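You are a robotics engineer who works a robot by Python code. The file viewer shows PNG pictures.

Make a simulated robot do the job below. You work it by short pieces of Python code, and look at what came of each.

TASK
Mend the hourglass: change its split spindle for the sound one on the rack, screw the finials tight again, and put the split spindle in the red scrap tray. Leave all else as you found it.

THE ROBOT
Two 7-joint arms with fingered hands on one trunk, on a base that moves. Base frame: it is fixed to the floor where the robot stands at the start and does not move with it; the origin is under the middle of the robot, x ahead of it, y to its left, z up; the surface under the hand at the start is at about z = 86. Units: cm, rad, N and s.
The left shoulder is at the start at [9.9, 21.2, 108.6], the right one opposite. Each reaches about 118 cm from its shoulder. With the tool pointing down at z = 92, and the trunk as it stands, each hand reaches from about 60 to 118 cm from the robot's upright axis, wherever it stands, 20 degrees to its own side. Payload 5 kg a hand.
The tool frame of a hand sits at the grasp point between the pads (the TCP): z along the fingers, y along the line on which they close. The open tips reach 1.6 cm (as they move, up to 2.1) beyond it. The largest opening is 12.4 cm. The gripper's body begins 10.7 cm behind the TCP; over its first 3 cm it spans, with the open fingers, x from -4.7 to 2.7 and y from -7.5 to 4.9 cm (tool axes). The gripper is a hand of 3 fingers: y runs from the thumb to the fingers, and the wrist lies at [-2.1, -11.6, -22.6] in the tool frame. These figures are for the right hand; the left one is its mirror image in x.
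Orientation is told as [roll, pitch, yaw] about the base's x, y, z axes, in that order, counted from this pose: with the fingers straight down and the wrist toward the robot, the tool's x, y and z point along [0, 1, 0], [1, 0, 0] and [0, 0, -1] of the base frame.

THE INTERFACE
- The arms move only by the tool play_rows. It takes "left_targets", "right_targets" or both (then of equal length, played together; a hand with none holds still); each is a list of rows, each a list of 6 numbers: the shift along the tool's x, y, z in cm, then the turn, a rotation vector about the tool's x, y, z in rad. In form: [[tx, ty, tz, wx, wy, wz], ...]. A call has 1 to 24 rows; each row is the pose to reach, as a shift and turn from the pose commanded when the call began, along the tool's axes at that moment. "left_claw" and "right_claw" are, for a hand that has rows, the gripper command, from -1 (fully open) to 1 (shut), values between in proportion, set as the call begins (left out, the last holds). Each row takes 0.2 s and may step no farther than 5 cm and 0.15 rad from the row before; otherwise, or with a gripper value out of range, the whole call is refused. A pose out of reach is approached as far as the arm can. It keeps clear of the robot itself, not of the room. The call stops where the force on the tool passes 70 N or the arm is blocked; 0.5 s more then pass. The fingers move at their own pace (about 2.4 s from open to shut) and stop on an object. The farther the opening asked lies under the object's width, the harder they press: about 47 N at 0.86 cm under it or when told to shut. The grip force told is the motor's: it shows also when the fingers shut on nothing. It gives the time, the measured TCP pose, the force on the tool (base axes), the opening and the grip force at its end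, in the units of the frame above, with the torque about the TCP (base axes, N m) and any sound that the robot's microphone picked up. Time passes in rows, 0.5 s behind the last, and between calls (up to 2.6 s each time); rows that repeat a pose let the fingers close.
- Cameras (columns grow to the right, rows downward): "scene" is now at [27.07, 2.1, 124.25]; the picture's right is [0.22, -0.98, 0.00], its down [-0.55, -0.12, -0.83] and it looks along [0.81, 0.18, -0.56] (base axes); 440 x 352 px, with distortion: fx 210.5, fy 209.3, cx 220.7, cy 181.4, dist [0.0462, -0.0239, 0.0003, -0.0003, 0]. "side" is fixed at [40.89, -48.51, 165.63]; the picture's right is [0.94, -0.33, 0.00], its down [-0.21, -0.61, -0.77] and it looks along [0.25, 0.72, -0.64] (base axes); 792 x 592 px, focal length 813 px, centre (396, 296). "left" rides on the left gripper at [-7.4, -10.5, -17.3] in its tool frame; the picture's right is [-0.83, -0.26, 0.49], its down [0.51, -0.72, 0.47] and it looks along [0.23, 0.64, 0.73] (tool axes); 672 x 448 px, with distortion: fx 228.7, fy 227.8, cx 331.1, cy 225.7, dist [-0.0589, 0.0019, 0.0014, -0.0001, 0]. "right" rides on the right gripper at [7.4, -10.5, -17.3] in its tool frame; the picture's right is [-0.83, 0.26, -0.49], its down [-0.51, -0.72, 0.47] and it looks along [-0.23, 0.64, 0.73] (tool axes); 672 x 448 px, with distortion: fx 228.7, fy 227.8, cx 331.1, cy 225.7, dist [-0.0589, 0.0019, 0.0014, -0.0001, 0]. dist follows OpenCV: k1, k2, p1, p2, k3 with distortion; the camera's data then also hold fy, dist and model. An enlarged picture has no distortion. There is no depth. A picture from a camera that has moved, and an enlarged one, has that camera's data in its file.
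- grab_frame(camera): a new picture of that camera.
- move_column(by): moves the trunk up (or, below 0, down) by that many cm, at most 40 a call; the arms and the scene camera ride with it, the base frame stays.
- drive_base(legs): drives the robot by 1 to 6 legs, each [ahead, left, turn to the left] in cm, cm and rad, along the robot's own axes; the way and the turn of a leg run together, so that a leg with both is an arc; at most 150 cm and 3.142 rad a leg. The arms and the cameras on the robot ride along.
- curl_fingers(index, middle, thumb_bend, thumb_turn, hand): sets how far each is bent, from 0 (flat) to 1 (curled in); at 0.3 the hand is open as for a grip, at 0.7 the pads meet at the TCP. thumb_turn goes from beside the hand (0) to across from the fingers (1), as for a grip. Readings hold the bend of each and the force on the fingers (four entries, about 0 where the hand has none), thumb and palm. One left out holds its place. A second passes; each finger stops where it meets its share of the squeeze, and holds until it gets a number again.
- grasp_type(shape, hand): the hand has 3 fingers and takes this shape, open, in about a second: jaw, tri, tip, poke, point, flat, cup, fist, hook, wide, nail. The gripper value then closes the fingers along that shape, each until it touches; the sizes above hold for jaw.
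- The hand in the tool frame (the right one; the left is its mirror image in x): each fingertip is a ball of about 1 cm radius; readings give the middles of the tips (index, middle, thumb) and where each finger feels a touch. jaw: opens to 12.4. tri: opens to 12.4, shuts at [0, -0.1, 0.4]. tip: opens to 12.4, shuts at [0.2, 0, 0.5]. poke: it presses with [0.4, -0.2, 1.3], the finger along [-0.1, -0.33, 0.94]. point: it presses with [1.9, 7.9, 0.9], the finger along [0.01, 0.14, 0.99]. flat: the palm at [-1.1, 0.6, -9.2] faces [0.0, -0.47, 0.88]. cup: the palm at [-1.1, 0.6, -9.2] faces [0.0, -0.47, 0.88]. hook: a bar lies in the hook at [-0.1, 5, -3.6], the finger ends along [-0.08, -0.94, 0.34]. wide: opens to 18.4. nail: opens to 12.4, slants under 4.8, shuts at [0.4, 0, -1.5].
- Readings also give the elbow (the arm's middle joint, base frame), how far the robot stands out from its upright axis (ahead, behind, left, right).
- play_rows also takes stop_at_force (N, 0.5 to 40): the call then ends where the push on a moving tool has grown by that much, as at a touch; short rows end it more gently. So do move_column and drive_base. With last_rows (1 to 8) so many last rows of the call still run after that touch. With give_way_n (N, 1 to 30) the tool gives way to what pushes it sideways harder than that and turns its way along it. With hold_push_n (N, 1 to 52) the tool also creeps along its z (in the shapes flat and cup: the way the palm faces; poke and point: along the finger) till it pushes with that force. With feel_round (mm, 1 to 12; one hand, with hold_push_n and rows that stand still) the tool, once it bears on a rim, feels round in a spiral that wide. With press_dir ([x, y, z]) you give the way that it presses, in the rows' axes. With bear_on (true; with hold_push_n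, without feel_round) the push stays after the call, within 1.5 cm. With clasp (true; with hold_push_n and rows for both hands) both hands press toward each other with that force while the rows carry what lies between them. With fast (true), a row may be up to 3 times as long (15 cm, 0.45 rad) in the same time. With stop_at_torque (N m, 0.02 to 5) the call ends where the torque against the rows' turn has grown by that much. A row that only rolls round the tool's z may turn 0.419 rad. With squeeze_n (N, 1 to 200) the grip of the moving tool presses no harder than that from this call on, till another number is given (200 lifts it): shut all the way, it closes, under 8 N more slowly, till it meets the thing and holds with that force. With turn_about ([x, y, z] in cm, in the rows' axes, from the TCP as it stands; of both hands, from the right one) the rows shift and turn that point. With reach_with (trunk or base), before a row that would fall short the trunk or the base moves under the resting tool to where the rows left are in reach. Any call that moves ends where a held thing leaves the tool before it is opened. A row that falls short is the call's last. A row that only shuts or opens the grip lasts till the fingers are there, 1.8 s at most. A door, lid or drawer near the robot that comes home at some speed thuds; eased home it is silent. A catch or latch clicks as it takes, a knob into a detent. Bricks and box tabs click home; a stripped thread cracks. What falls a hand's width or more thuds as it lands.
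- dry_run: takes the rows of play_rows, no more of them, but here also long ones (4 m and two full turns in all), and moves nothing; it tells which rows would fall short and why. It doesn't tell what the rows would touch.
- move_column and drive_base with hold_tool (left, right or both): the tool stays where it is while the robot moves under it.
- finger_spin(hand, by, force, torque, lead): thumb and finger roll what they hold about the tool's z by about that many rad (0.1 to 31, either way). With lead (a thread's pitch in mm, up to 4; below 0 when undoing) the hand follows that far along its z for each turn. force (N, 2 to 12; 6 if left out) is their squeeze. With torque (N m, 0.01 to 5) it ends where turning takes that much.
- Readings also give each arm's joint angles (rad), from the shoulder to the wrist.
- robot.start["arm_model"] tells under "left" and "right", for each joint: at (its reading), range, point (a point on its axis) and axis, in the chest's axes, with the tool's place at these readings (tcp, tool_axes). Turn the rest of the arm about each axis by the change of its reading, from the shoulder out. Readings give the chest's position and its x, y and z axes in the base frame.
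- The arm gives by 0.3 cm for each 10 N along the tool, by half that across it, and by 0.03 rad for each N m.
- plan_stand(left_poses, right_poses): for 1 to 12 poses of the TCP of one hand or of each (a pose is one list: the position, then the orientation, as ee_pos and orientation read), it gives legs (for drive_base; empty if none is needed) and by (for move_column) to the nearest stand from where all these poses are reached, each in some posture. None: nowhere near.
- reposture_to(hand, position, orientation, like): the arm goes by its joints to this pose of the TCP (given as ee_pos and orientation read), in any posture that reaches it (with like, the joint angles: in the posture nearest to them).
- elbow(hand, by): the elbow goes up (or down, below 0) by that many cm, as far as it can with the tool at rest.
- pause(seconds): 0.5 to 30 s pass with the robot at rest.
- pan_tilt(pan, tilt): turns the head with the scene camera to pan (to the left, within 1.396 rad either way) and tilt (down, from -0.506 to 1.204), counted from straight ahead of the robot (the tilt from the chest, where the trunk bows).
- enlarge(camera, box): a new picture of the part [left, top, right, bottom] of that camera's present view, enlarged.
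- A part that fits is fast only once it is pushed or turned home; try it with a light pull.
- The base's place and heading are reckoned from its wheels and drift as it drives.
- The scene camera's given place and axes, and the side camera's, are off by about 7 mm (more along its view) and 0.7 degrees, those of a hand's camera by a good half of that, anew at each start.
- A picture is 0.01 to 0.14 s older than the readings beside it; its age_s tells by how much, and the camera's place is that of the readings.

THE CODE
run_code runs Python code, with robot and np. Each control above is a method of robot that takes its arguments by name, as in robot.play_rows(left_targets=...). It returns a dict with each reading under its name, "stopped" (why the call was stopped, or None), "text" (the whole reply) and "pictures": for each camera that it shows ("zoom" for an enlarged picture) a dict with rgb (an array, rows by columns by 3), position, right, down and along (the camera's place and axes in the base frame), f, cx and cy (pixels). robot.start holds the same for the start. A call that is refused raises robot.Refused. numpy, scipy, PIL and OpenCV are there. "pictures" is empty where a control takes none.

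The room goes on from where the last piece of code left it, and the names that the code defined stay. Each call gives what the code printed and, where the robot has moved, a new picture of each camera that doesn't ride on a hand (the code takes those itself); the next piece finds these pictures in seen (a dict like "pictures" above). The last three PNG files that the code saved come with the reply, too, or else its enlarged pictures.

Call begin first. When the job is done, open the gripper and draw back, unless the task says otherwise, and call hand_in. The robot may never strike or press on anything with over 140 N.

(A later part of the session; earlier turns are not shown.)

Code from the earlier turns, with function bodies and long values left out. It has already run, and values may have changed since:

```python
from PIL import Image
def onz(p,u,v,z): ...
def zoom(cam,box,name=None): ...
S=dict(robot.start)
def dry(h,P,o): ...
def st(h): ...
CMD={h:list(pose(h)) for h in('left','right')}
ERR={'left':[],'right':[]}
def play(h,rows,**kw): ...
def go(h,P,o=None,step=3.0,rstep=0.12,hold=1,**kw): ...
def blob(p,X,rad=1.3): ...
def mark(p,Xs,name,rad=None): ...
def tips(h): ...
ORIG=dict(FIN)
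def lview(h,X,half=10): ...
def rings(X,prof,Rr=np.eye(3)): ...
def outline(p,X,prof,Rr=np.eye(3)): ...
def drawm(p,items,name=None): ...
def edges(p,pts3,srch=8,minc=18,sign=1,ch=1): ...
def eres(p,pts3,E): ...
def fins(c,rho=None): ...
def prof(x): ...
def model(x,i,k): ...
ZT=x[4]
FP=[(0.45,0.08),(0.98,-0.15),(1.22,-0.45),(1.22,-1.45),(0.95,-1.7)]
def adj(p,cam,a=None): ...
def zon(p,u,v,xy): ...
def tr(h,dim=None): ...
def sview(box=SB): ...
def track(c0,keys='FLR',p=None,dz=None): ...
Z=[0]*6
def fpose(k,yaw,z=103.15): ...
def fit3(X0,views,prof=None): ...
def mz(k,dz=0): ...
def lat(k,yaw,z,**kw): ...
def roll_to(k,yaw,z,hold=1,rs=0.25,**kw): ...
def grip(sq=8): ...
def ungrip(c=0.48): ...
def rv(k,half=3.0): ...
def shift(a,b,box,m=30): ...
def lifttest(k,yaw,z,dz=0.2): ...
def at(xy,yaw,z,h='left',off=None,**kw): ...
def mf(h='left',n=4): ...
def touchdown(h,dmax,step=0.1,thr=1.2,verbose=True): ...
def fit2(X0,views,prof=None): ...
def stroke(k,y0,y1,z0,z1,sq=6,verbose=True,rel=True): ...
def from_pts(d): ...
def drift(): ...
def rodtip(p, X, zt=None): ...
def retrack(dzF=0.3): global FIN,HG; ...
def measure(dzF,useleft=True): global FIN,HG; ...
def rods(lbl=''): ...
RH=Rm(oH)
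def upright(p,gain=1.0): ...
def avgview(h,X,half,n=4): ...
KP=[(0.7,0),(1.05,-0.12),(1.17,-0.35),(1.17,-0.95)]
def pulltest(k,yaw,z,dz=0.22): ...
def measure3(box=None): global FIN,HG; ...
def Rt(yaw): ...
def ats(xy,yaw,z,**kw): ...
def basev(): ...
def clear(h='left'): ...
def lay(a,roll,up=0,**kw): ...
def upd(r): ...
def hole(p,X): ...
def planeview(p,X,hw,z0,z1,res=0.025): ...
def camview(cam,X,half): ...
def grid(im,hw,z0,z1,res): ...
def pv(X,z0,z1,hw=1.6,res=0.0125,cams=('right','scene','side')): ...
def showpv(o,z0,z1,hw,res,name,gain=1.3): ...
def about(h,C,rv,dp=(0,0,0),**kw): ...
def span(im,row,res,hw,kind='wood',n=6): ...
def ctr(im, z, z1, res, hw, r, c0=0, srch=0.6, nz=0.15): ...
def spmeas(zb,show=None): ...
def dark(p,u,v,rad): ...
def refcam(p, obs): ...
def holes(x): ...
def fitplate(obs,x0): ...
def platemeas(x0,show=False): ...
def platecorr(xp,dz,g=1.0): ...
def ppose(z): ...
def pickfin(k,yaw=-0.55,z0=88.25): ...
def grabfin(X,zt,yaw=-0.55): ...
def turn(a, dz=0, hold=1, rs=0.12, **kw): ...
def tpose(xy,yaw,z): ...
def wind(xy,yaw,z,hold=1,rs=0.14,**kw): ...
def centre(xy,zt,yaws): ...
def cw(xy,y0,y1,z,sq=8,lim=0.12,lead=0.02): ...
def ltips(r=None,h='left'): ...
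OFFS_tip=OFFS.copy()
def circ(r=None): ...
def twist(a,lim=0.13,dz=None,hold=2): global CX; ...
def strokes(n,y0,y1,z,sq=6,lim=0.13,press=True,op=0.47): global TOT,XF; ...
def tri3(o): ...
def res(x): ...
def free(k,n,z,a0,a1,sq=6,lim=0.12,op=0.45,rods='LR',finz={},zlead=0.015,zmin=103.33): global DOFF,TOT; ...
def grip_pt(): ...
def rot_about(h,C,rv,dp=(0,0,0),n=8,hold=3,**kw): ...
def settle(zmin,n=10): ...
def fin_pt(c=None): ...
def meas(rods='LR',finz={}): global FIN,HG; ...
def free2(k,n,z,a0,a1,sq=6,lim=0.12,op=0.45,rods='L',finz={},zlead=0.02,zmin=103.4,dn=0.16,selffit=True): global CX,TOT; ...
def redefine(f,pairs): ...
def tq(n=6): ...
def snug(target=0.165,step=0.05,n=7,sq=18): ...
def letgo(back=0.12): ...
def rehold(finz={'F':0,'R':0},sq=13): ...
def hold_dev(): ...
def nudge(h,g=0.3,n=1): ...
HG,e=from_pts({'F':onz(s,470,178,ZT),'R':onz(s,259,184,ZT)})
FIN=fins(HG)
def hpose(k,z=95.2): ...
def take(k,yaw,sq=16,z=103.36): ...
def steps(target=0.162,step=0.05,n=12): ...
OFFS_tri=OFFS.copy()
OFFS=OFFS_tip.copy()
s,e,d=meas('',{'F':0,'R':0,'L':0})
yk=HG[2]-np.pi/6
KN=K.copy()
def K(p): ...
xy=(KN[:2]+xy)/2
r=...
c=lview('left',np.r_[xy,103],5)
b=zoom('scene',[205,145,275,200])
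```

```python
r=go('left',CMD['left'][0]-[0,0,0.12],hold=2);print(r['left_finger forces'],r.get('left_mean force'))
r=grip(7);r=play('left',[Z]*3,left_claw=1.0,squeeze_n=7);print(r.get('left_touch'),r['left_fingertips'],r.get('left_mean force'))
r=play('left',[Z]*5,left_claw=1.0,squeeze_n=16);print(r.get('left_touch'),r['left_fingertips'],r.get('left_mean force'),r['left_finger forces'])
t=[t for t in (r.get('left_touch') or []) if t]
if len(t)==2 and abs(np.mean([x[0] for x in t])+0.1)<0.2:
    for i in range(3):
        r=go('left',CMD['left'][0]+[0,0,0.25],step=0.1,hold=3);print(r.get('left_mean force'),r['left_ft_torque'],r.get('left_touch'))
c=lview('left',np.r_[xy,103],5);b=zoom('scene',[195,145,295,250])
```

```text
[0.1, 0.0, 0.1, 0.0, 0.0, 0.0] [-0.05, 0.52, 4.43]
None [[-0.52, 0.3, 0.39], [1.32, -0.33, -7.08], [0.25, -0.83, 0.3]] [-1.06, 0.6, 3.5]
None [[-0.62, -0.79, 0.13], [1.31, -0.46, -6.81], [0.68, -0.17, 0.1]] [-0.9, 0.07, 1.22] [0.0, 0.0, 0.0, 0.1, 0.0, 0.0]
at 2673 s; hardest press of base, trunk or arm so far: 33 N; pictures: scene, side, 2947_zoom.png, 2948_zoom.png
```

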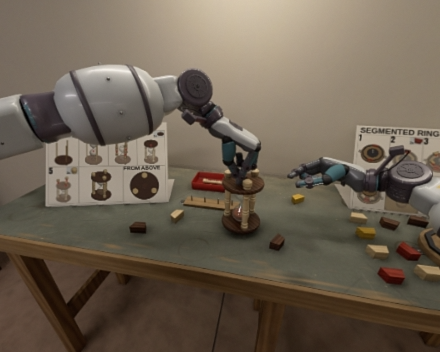

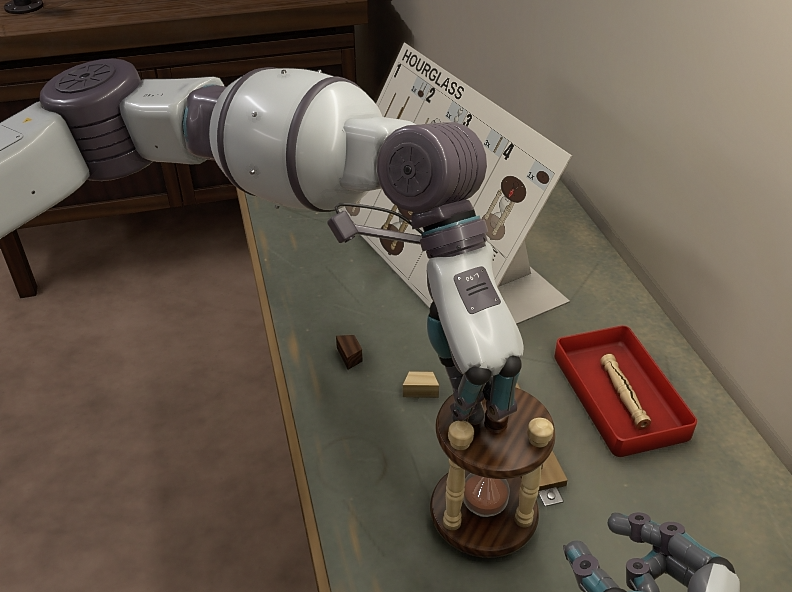

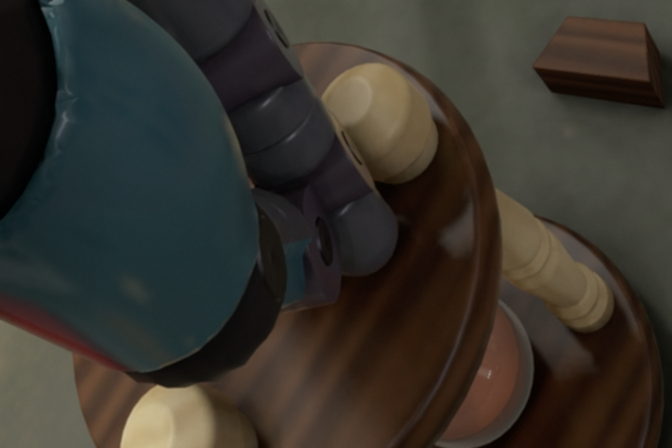

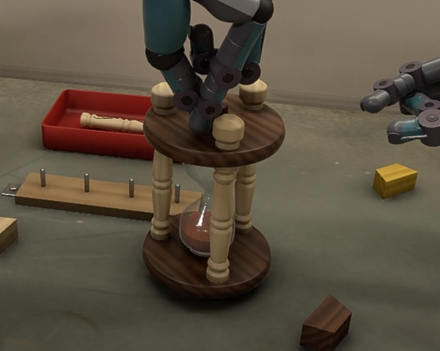

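```python
s=sview([385,360,610,585]);c2=lview('right',np.r_[68.5,2,95],11)
Image.fromarray(s['rgb']).save('a.png');Image.fromarray(c2['rgb']).save('b.png')
print(mf('left',5),S['left_ft_torque'])
```

```text
[-0.77 -0.19 -0.06] [-0.02, -0.09, 0.02]
at 2678 s; hardest press of base, trunk or arm so far: 33 N; pictures: scene, side, a.png, b.png
```

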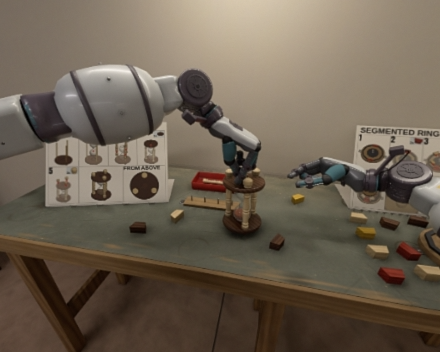

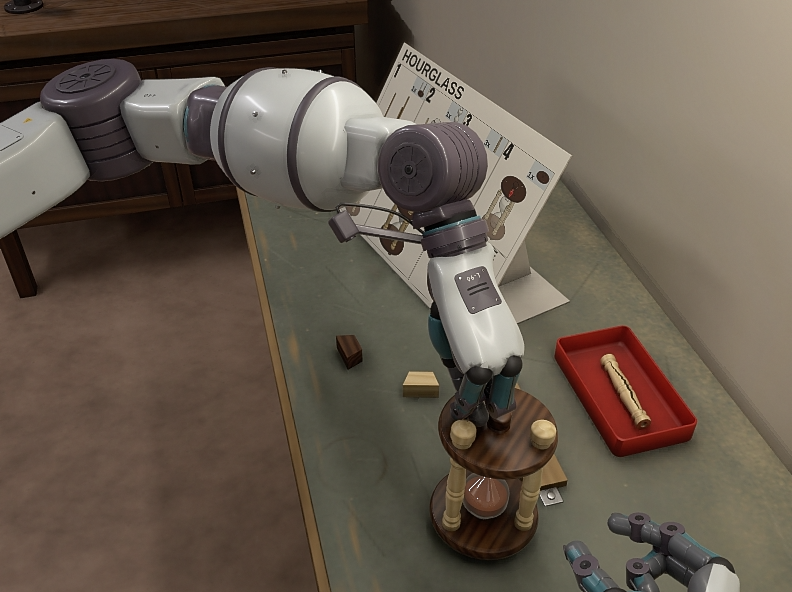

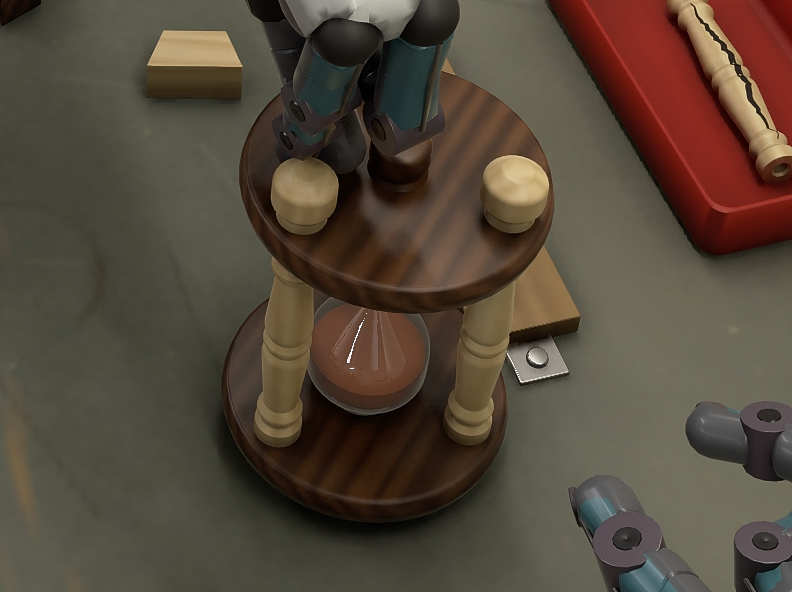

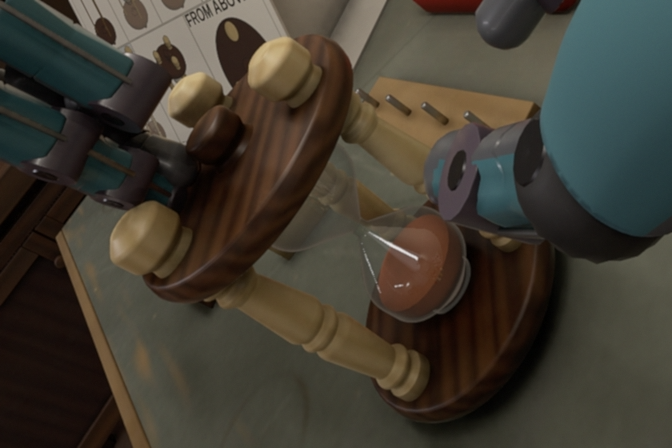

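```python
r=go('left',CMD['left'][0]+[-0.6,-0.05,0.35],step=0.06,hold=3);print(r.get('left_mean force'),r['left_fingertips'])
r=go('left',CMD['left'][0]+[-0.2,0,0.6],step=0.06,hold=3);print(r.get('left_mean force'),r['left_fingertips'])
r=go('left',CMD['left'][0]+[0,0,1.6],step=0.15,hold=2);print(r.get('left_mean force'))
r=go('left',CMD['left'][0]+[0,0,5],step=1,hold=1);play('left',[Z]*4,left_claw=0.45)
ats([66,4],-0.35,112,hold=1)
RB=[385,360,610,585];s=sview(RB);b=zoom('scene',[195,145,295,250])
```

```text
[0.68, 0.41, 0.51] [[-0.49, -0.31, 0.15], [1.34, -0.46, -6.38], [0.72, -0.1, -0.02]]
[0.0, -0.07, -0.02] [[-0.49, -0.31, 0.15], [1.25, -0.33, -7.16], [0.72, -0.1, -0.02]]
[-0.15, 0.17, -0.29]
at 2696 s; hardest press of base, trunk or arm so far: 33 N; pictures: scene, side, 2961_zoom.png, 2962_zoom.png
```

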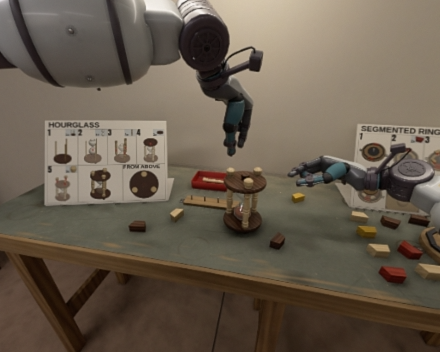

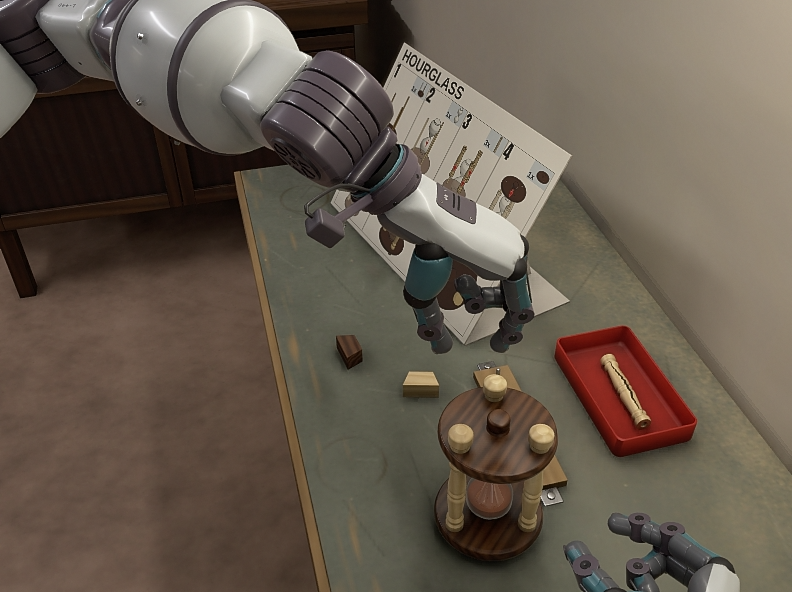

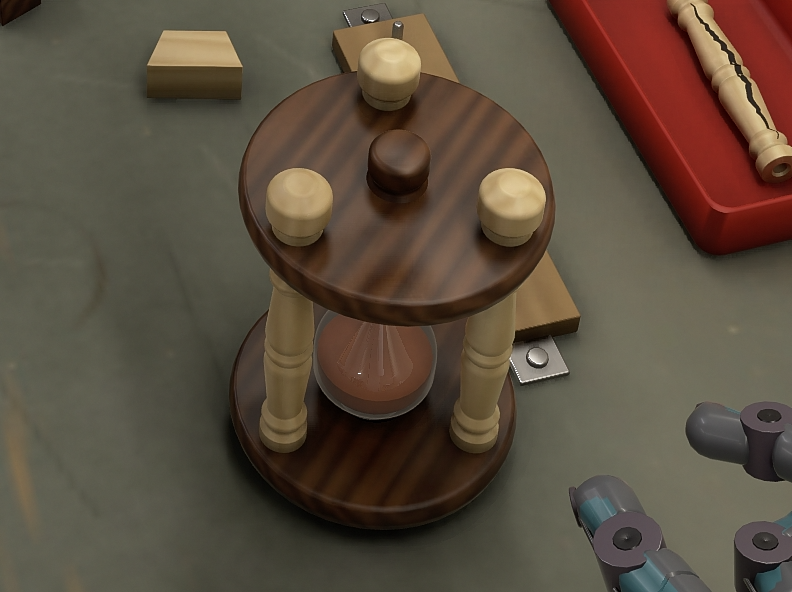

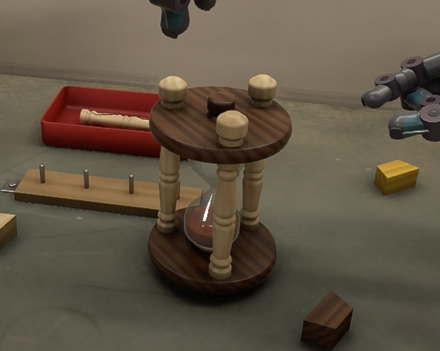

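```python
HG,e=from_pts({'F':onz(s,512,187,ZT),'R':onz(s,300,187,ZT),'L':onz(s,390,55,ZT)}); FIN=fins(HG)
s,e,d=meas('',{'F':0,'R':0,'L':0});print(HG,e,FIN)
upd(robot.grasp_type(shape='tri',hand='left'));OFFS=OFFS_tri.copy();play('left',[Z]*7,left_claw=0.45)
DOFF=np.array([-0.17,0.15]);yaw=HG[2]-2.094+0.72;print(yaw,dry('left',*tpose(FIN['R'],yaw,103.4)) if False else '')
ats(FIN['R'],yaw,110,hold=1);print(S['left_elbow'],ERR['left'][-1])
take('R',yaw,sq=12,z=103.38)
r=play('left',[Z]*6,left_claw=1.0,squeeze_n=24);print(circ(r),r['left_finger forces'],r.get('left_mean force'),r.get('left_touch'),tq(4))
b=zoom('scene',[195,145,295,250])
```

```text
[68.712  0.947 -0.86 ] 0.012049828783048167 {'F': array([ 71.733,  -2.56 , 103.932]), 'L': array([ 70.239,   5.317, 103.932]), 'R': array([ 64.165,   0.085, 103.932])}
-2.233721747064778 
[41.75, 36.73, 119.5] [ 0.045  0.002 -0.154  0.002  0.004 -0.   ]
pre [0.1, 0.1, 0.0, 0.0, 0.1, 0.0]
[ 64.02   0.06 103.19] [0.14 0.13] 2.07 [2.0, 3.7, 0.0, 0.0, 5.5, 0.1]
(array([-0.015,  0.02 , -0.025]), array([-0.3 ,  0.12,  0.2 ]))
(array([ 64.136,   0.141, 103.27 ]), array([0.228, 0.08 ]), np.float64(1.9346220928490807)) [12.0, 15.6, 0.0, 0.1, 24.2, 0.0] [-0.12, 0.36, 0.02] [[-0.73, 1.01, 0.46], [0.93, 1.01, 0.51], [0.14, -1.13, 0.38]] (array([-0.012,  0.002,  0.01 ]), array([-0.38,  0.82,  0.25]))
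at 2714 s; hardest press of base, trunk or arm so far: 33 N; pictures: scene, side, 2964_zoom.png, 2983_zoom.png
```

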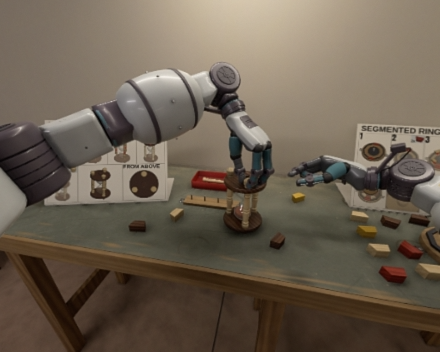

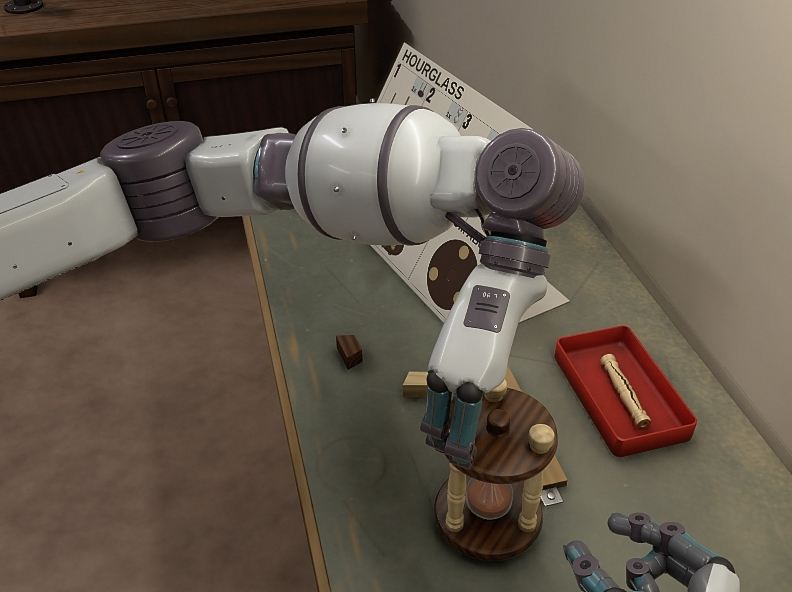

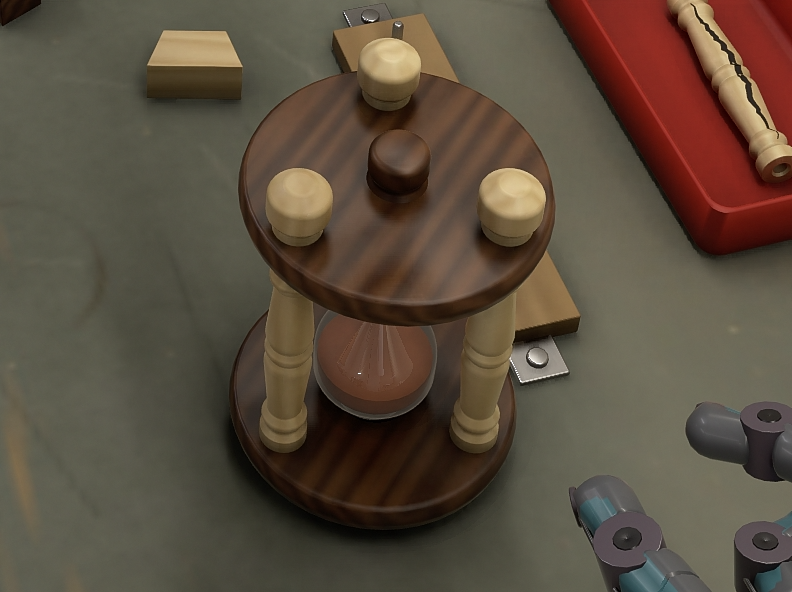

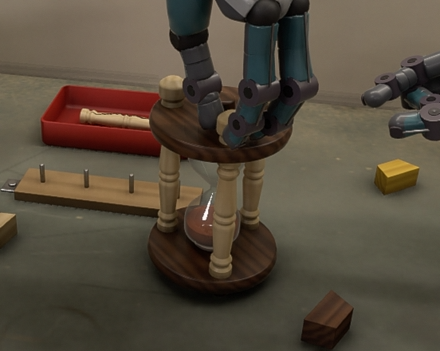

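```python
ph=HG[2]-2.094;ax=np.array([-np.sin(ph),np.cos(ph),0]);G0=grip_pt();print(G0)
for dp,a in [([0,0,0.3],0.02),([0,0,0.3],0.02),([-0.4,0,0.3],0.03),([-1.0,0,0.2],0.04)]:
    r=rot_about('left',grip_pt(),ax*a,dp=dp,n=5,hold=3);print(grip_pt().round(2),r.get('left_mean force'),r['left_ft_torque'],r.get('left_touch'))
s=sview(RB);b=zoom('scene',[195,145,295,250])
```

```text
[ 64.009   0.172 103.382]
[ 64.01   0.17 103.68] [-0.1, 0.36, -1.51] [0.0, 0.05, 0.05] [[-0.77, 0.92, 0.43], [0.91, 1.06, 0.45], [0.21, -1.12, 0.43]]
[ 64.01   0.17 103.98] [0.23, 0.03, -4.73] [-0.02, 0.18, 0.02] [[-0.6, 0.97, 0.46], [1.08, 1.07, 0.51], [0.2, -1.05, 0.37]]
[ 63.61   0.17 104.28] [-0.06, -0.21, -4.73] [-0.07, 0.18, 0.01] [[-0.54, 1.03, 0.46], [1.04, 1.09, 0.52], [0.22, -1.1, 0.36]]
[ 62.61   0.17 104.48] [-0.09, -0.04, -5.6] [0.0, 0.23, -0.01] [[-0.62, 1.07, 0.52], [0.98, 1.09, 0.51], [0.19, -1.12, 0.41]]
at 2721 s; hardest press of base, trunk or arm so far: 33 N; pictures: scene, side, 2989_zoom.png, 2990_zoom.png
```

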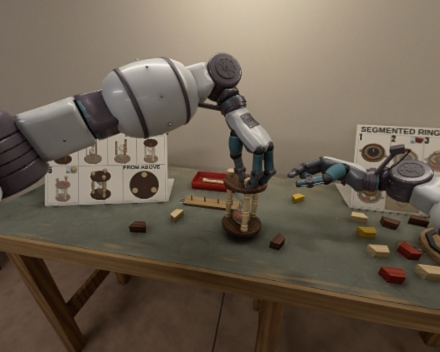

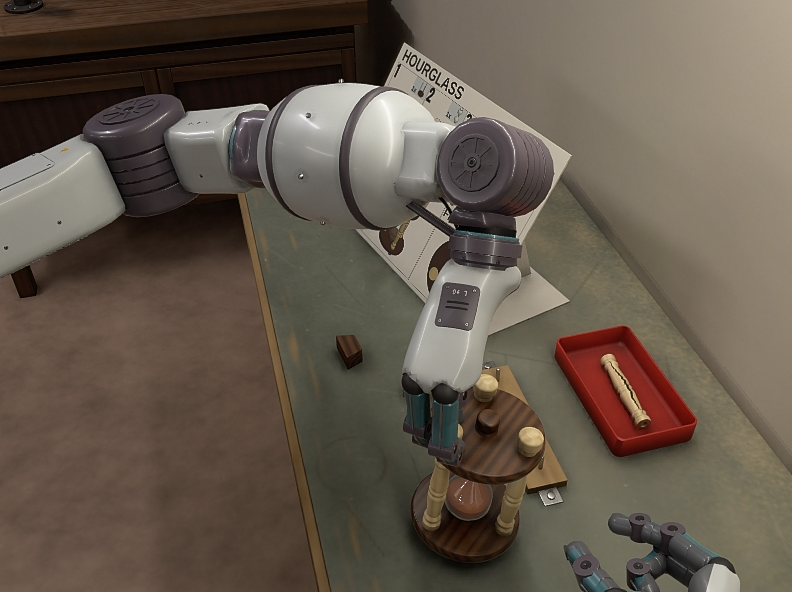

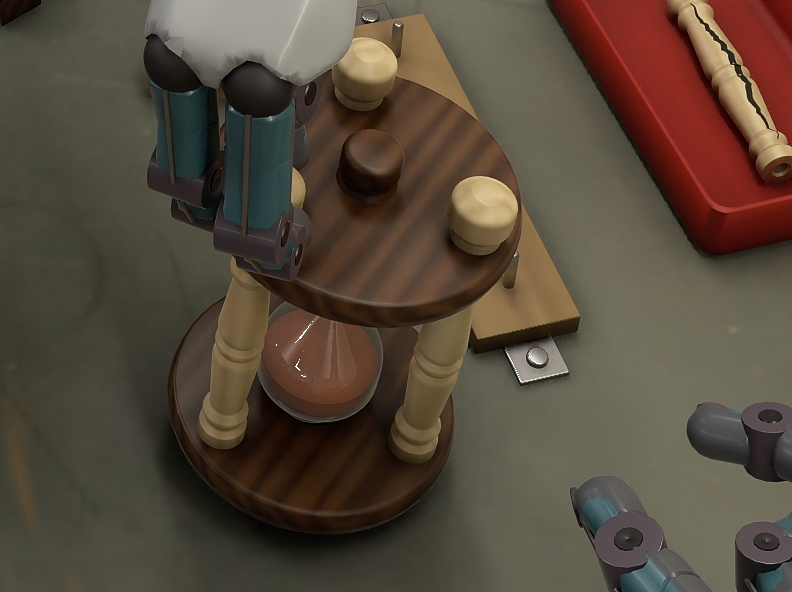

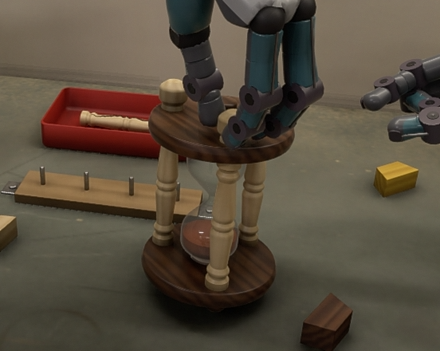

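```python
r=rot_about('left',grip_pt(),ax*0.04,dp=[0,0,0.2],n=4,hold=2);print(r['left_ft_torque'],r.get('left_touch'))
G=grip_pt();r=rot_about('left',G,[0,0,0.56],dp=[-0.1,0.7,0],n=16,hold=1);print(r['left_wrist_force'],r['left_ft_torque'])
G=grip_pt();r=rot_about('left',G,[0,0,0.56],dp=np.r_[62.45,1.55,G[2]]-G,n=16,hold=3);print(r.get('left_mean force'),r['left_ft_torque'],r.get('left_touch'))
ph+=1.12;ax=np.array([-np.sin(ph),np.cos(ph),0])
for i in range(10):
    r=rot_about('left',grip_pt(),[0,0,0],dp=[0,0,-0.14],n=2,hold=3);f=r.get('left_mean force') or r['left_wrist_force'];print(grip_pt()[2].round(2),f,r['left_ft_torque'])
    if f[2]>-3.5: break
RB=[365,330,590,555];s=sview(RB);b=zoom('scene',[180,145,280,250])
```

```text
[-0.05, 0.18, -0.02] [[-0.6, 1.03, 0.51], [1.02, 1.04, 0.53], [0.13, -1.16, 0.29]]
[-0.6, -1.3, -5.7] [-0.17, 0.15, 0.0]
[0.05, 0.01, -5.41] [-0.23, 0.04, -0.04] [[-0.67, 1.0, 0.66], [1.0, 1.09, 0.42], [0.17, -1.1, 0.29]]
104.54 [-0.12, -0.01, -5.33] [-0.18, 0.05, 0.01]
104.4 [0.23, -0.2, -5.25] [-0.2, 0.03, 0.01]
104.26 [-0.79, -0.51, -1.61] [-0.17, 0.04, 0.0]
at 2734 s; hardest press of base, trunk or arm so far: 33 N; pictures: scene, side, 2998_zoom.png, 2999_zoom.png
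```

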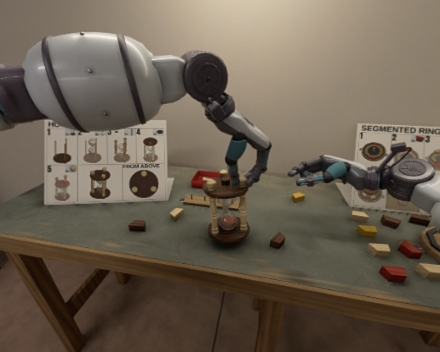

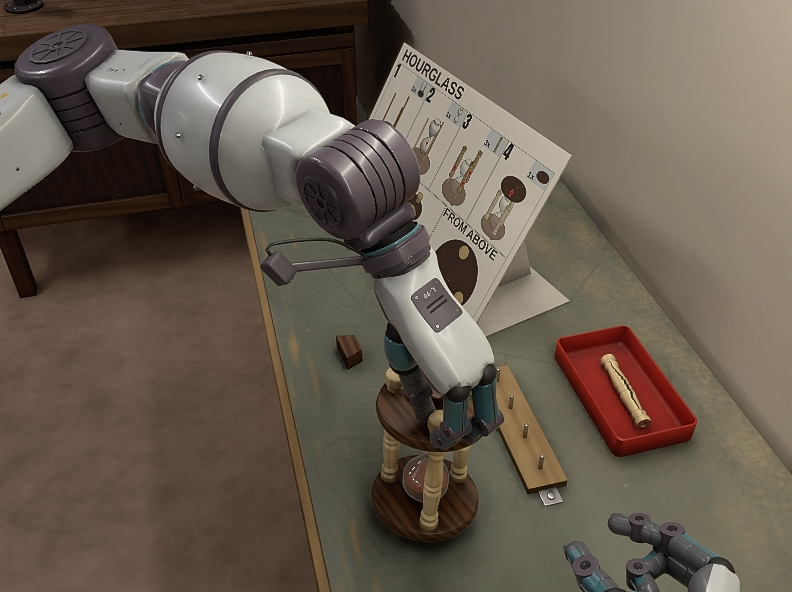

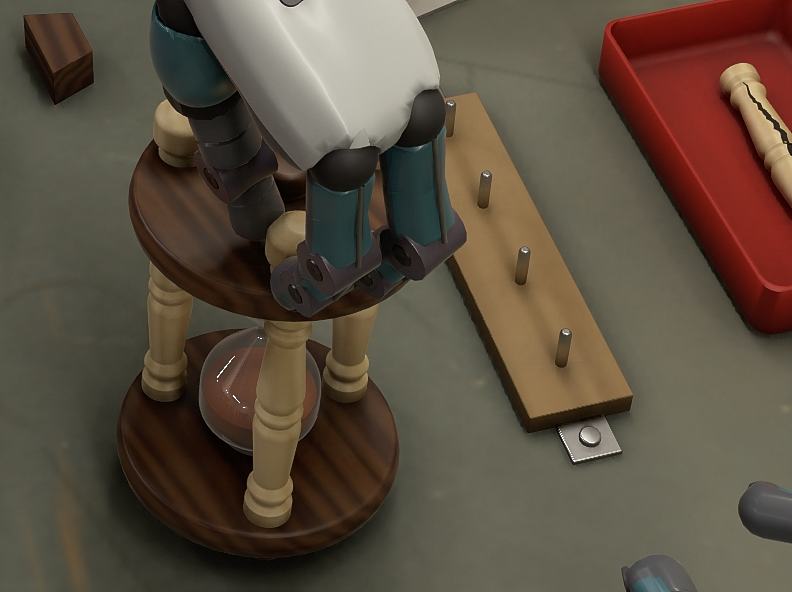

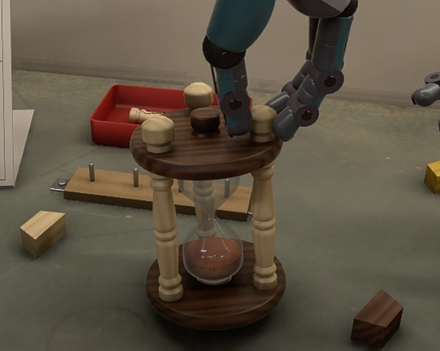

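```python
left=0.15;r=play('left',[Z]*3)
for i in range(22):
    f=np.array(r.get('left_mean force') or r['left_wrist_force'])+[0,0,0.1];g=grip_pt()
    print(g.round(2),f.round(2),r['left_ft_torque'],round(left,3))
    if left<1e-6 and np.linalg.norm(f[:2])<0.45 and f[2]>-0.3 and (g[2]<=103.45 or f[2]>0.6): break
    a=min(left,0.015);left-=a
    d=np.r_[np.clip(f[:2]*0.2,-0.25,0.25),-0.1 if (g[2]>103.35 and f[2]<0.8) else 0]
    r=rot_about('left',g,-ax*a,dp=d,n=2,hold=3)
s=sview(RB);b=zoom('scene',[180,145,280,250])
```

```text
[ 62.45   1.55 104.26] [-0.67 -1.1  -0.96] [-0.18, 0.04, -0.04] 0.15
[ 62.32   1.33 104.16] [-1.   -0.85 -1.3 ] [-0.08, 0.01, 0.02] 0.135
[ 62.12   1.16 104.06] [-0.85 -0.63 -0.12] [-0.05, 0.02, -0.01] 0.12
[ 61.95   1.03 103.96] [-0.61 -0.13 -1.62] [-0.02, 0.03, 0.03] 0.105
[ 61.82   1.01 103.86] [-0.77  0.07 -1.47] [-0.02, -0.04, 0.04] 0.09
[ 61.67   1.02 103.76] [-0.91 -0.12 -0.26] [0.03, -0.01, 0.11] 0.075
[ 61.49   1.   103.66] [-1.37 -0.4   0.72] [0.08, -0.03, 0.05] 0.06
[ 61.24   0.92 103.56] [-1.03  0.08  0.7 ] [0.06, -0.06, 0.04] 0.045
[ 61.03   0.93 103.46] [ 0.45 -0.42  1.53] [0.1, -0.11, 0.03] 0.03
[ 61.12   0.85 103.46] [-1.54 -0.18  1.85] [0.08, -0.07, 0.07] 0.015
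[ 60.87   0.81 103.46] [ 1.   -0.81  1.8 ] [0.11, -0.02, 0.01] 0.0
[ 61.07   0.65 103.46] [-0.99 -0.37  1.19] [0.1, -0.03, -0.03] 0.0
[ 60.87   0.58 103.46] [ 0.84 -0.81  0.88] [0.07, -0.07, 0.0] 0.0
[ 61.04   0.42 103.46] [-0.63  0.54 -2.02] [0.03, -0.03, 0.03] 0.0
[ 60.92   0.52 103.36] [ 0.66 -0.61 -0.05] [0.02, -0.04, 0.0] 0.0
[ 61.05   0.4  103.26] [-1.81 -1.18  3.41] [0.1, -0.02, 0.04] 0.0
[ 60.8    0.17 103.26] [ 0.63 -0.89  1.41] [0.12, -0.03, 0.03] 0.0
[ 60.92  -0.01 103.26] [-1.15  0.    0.22] [0.16, 0.01, 0.06] 0.0
[ 60.69  -0.01 103.26] [ 0.7  -0.31 -0.08] [0.05, 0.01, 0.02] 0.0
[ 60.83  -0.07 103.26] [-0.48 -0.15  0.1 ] [0.08, -0.02, 0.06] 0.0
[ 60.74  -0.1  103.26] [ 0.57 -0.53 -0.07] [0.08, 0.0, 0.02] 0.0
[ 60.85  -0.21 103.26] [-1.41  0.17 -0.31] [0.13, 0.0, 0.07] 0.0
at 2759 s; hardest press of base, trunk or arm so far: 33 N; pictures: scene, side, 3024_zoom.png, 3025_zoom.png
```

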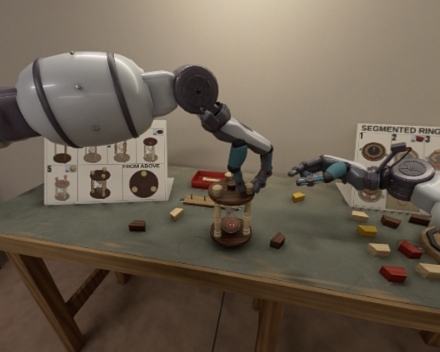

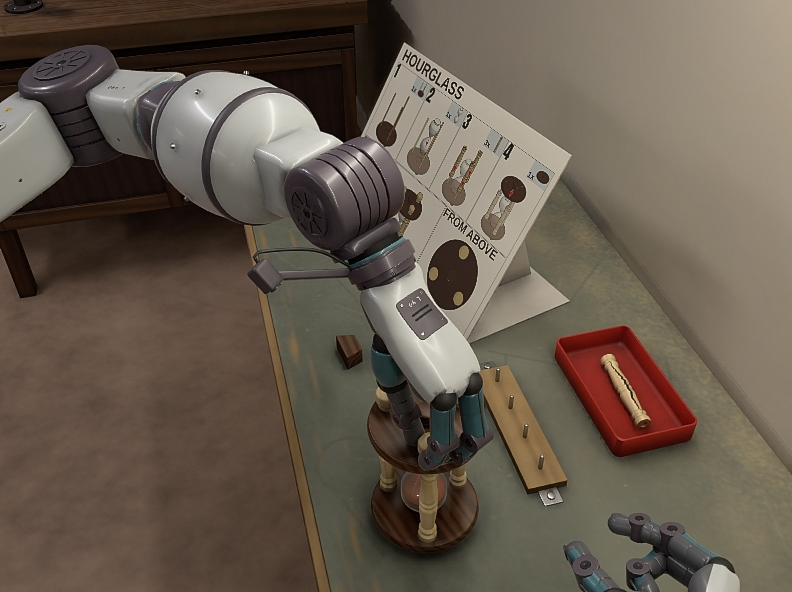

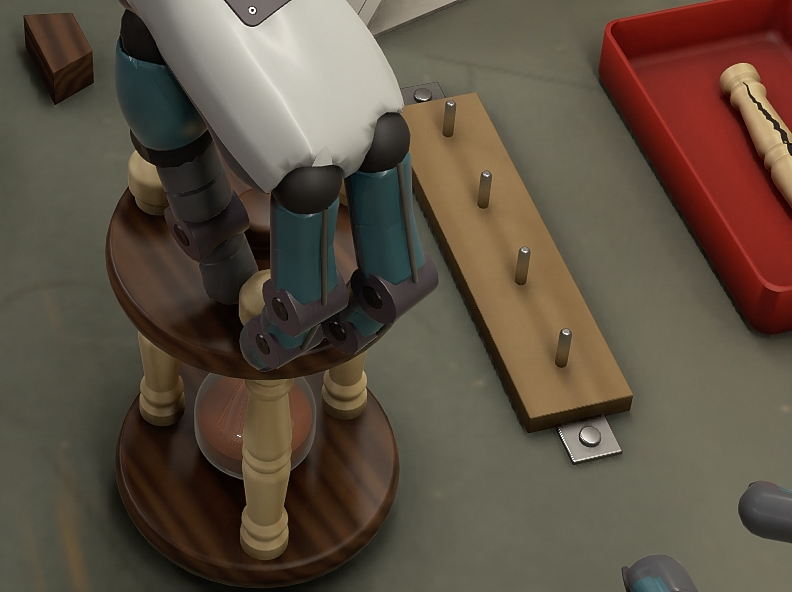

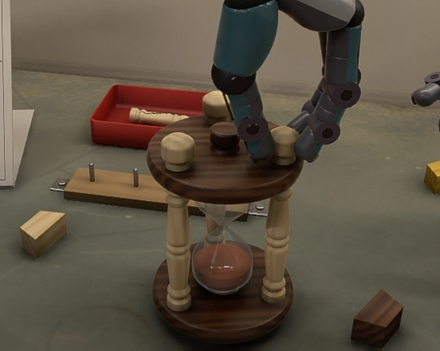

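```python
r=play('left',[Z]*3,left_claw=1.0,squeeze_n=10);r=play('left',[Z]*3,left_claw=1.0,squeeze_n=4);print(r.get('left_mean force'),circ(r))
play('left',[Z]*4,left_claw=0.45);go('left',CMD['left'][0]+[0,0,1],step=0.4,hold=1);go('left',CMD['left'][0]+[0,0,6],step=1.5,hold=1)
ats([64,5],-0.35,113,hold=1)
RB=[350,350,590,590];s=sview(RB)
HG=np.array([62.0,4.1,0.26]);FIN=fins(HG);s,e,d=meas('',{'F':0,'R':0,'L':0});print(HG,e,FIN)
Image.fromarray(drawm(s,[(FIN[k],FP) for k in 'FLR'])).save('a.png')
```

```text
[0.45, -1.05, 1.13] (array([ 60.68 ,  -0.074, 103.451]), array([0.296, 0.118]), np.float64(2.071086001753287))
[62.028  3.913  0.206] 0.01169164734324113 {'F': array([ 66.558,   4.86 , 103.932]), 'L': array([ 58.942,   7.362, 103.932]), 'R': array([ 60.583,  -0.485, 103.932])}
at 2770 s; hardest press of base, trunk or arm so far: 33 N; pictures: scene, side, a.png
```

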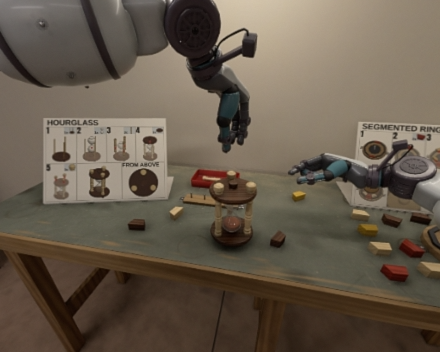

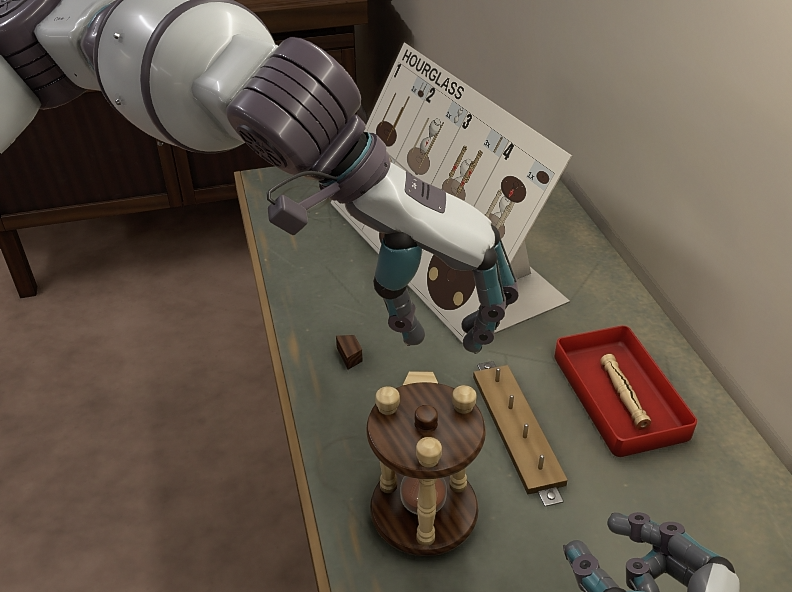

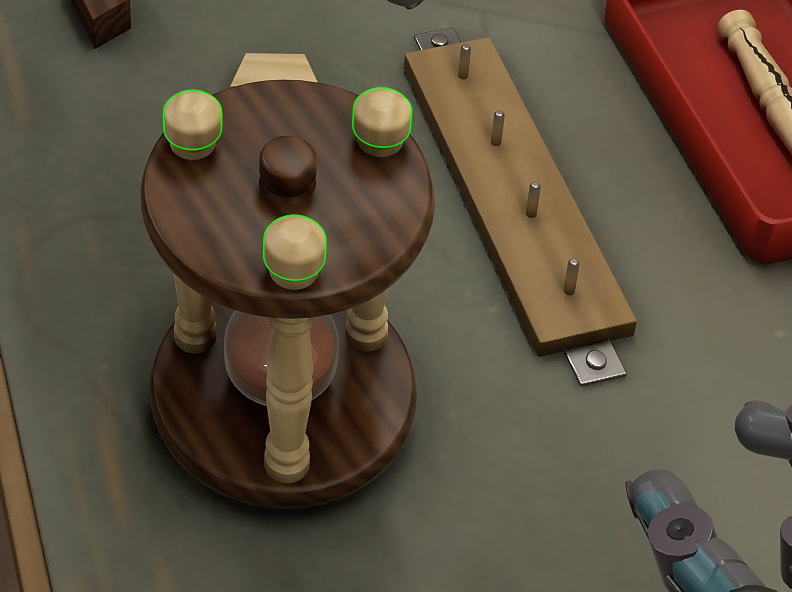

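```python
HK='R';Ph=hpose('R')
r=go('right',Ph-RH[:,2]*12+[0,0,2],RH,step=2,hold=2);print(r['right_elbow']);nudge('right',0.4)
r=go('right',Ph-RH[:,2]*5,RH,step=1.5,hold=2);print(r['right_elbow'],ERR['right'][-1]);nudge('right',0.4)
r=go('right',Ph-RH[:,2]*2.2,RH,step=0.6,hold=2);nudge('right',0.3);print(r['right_finger forces'])
c=lview('right',np.r_[FIN['R'][:2],95.2],6);s=sview(RB);b=zoom('scene',[190,150,310,260])
```

```text
[21.24, -61.03, 100.66]
[23.17, -59.08, 99.31] [-0.046 -0.062 -0.023  0.001 -0.003 -0.004]
[0.1, 0.1, 0.0, 0.0, 0.1, 0.1]
at 2775 s; hardest press of base, trunk or arm so far: 33 N; pictures: scene, side, 3040_zoom.png, 3041_zoom.png, 3042_zoom.png
```

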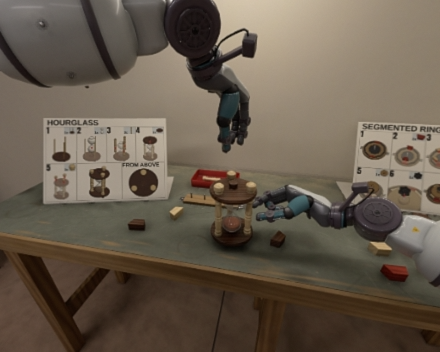

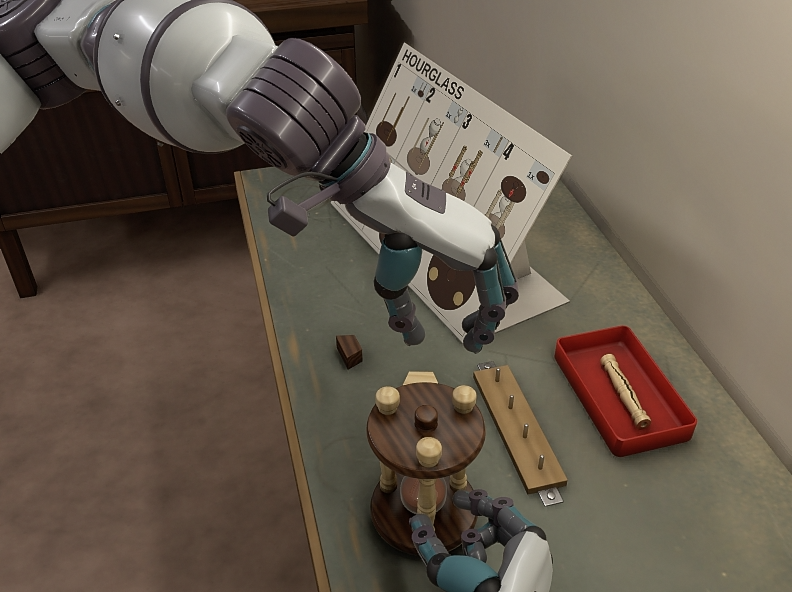

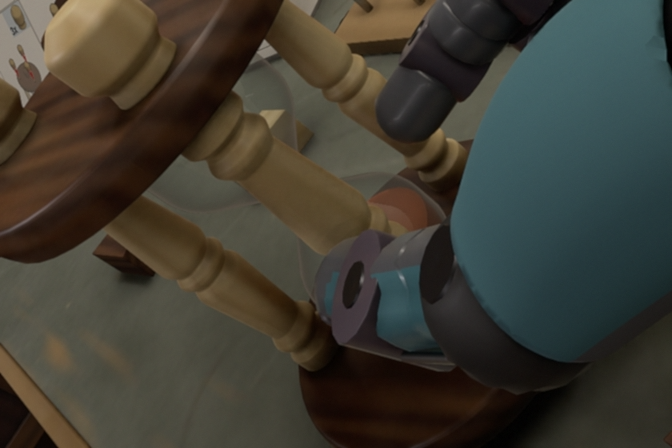

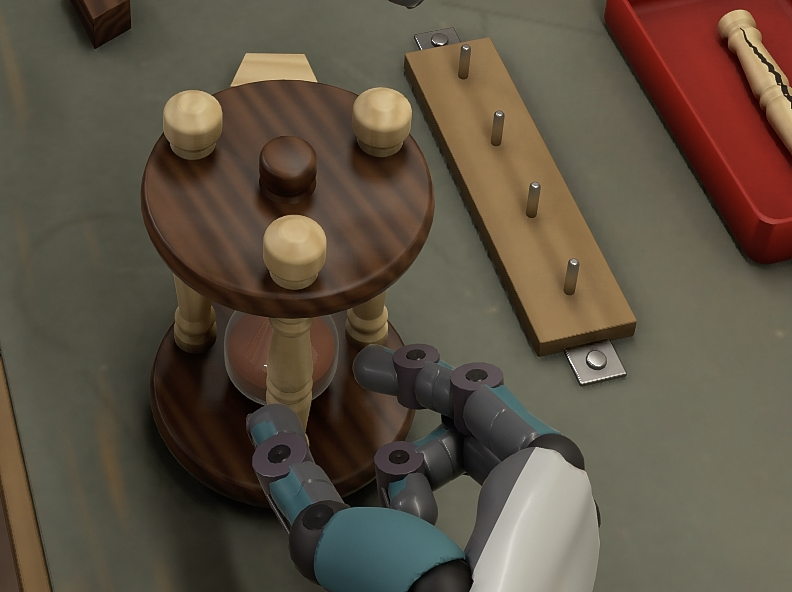

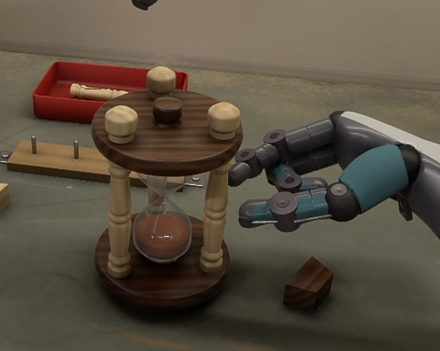

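```python
def hpose(k,z=95.2): return np.r_[FIN[k][:2],z]-RH@np.array([0.15,-0.22,0.35])
r=go('right',hpose('R'),RH,step=0.3,hold=3);print(r['right_finger forces'],ERR['right'][-1][:3])
r=play('right',[Z]*5,right_claw=1.0,squeeze_n=5);print(r.get('right_touch'),r['right_fingertips'],r.get('right_mean force'))
if hold_dev()<0.15:
    r=play('right',[Z]*4,right_claw=1.0,squeeze_n=14);print(r.get('right_touch'),r['right_fingertips'],r.get('right_mean force'))
    s,e,d=meas('',{'F':0,'R':0,'L':0});print(HG,e,hold_dev())
    DOFF=np.array([-0.13,0.1])
    if hold_dev()<0.15:
        take('F',HG[2]-0.72,sq=17);play('left',[Z]*4);T=steps(0.16,0.06,12)
Image.fromarray(sview(RB)['rgb']).save('a.png')
```

```text
[0.0, 0.1, 0.0, 0.0, 0.1, 0.2] [-0.03  -0.014 -0.039]
[[0.31, 0.59, 0.43], None, [0.13, -1.14, 0.41]] [[0.31, 1.44, 0.51], [-1.31, -0.4, -6.85], [0.07, -2.07, 0.29]] [-0.13, 0.03, 0.03]
[[0.29, 0.64, 0.34], None, [0.11, -1.14, 0.41]] [[0.45, 1.25, 0.49], [-1.31, -0.3, -7.01], [0.09, -1.98, 0.3]] [-0.08, 0.31, -0.05]
[62.028  3.914  0.206] 0.011790684549893626 0.05499999999999999
pre [0.1, 0.0, 0.0, 0.0, 0.1, 0.0]
[ 66.33   5.12 103.39] [0.   0.06] 2.04 [3.4, 1.9, 0.0, 0.0, 3.5, 0.0]
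(array([-0.015, -0.005,  0.025]), array([ 0.3 , -0.95,  0.3 ]))
-0.568 [-0.03  -0.01   0.085] [ 0.25 -1.78  0.33] [9.7, 7.2, 0.0, 0.0, 14.5, 0.0] [-0.09  0.13] [-0.2, 0.3, 0.7] 0.04
-0.634 [-0.025 -0.035  0.065] [ 0.68 -1.27  0.28] [11.7, 9.0, 0.0, 0.0, 14.9, 0.0] [-0.09  0.13] [0.1, 0.9, 0.2] 0.01
-0.688 [-0.002 -0.03   0.095] [-0.35 -1.45 -0.2 ] [11.6, 9.3, 0.1, 0.0, 15.0, 0.0] [-0.06  0.12] [-0.4, 0.8, 1.0] 0.01
-0.751 [-0.008 -0.015  0.102] [ 0.22 -1.7  -0.82] [11.1, 9.6, 0.0, 0.0, 14.7, 0.1] [-0.06  0.12] [-0.6, 1.5, 1.8] 0.01
-0.815 [-0.028 -0.008  0.11 ] [-0.8  -2.75 -1.25] [11.8, 9.1, 0.0, 0.1, 14.7, 0.0] [-0.06  0.12] [0.9, 2.4, 2.6] 0.03
-0.869 [-0.022 -0.022  0.122] [-0.43 -2.92 -1.15] [11.3, 9.8, 0.0, 0.1, 14.6, 0.0] [-0.06  0.12] [0.8, 1.4, 0.9] 0.06
-0.933 [-0.03  -0.034  0.126] [-0.59 -3.18 -0.88] [11.4, 9.8, 0.1, 0.0, 14.5, 0.0] [0.02 0.16] [1.1, 2.7, 0.8] 0.0
-0.991 [-0.027 -0.032  0.133] [-0.17 -2.71 -0.23] [10.5, 9.0, 0.0, 0.1, 14.4, 0.0] [0.02 0.12] [-0.1, 2.5, 3.1] 0.05
-1.052 [-0.028 -0.029  0.136] [ 0.08 -2.63 -0.1 ] [10.7, 9.2, 0.1, 0.1, 14.4, 0.0] [0.05 0.15] [-0.2, 3.3, 1.5] 0.02
-1.111 [-0.017 -0.028  0.165] [-0.04 -3.09 -0.08] [11.0, 9.1, 0.0, 0.0, 14.3, 0.1] [-0.01  0.12] [1.2, 2.7, 1.4] 0.01
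at 2822 s; hardest press of base, trunk or arm so far: 33 N; pictures: scene, side, a.png
```

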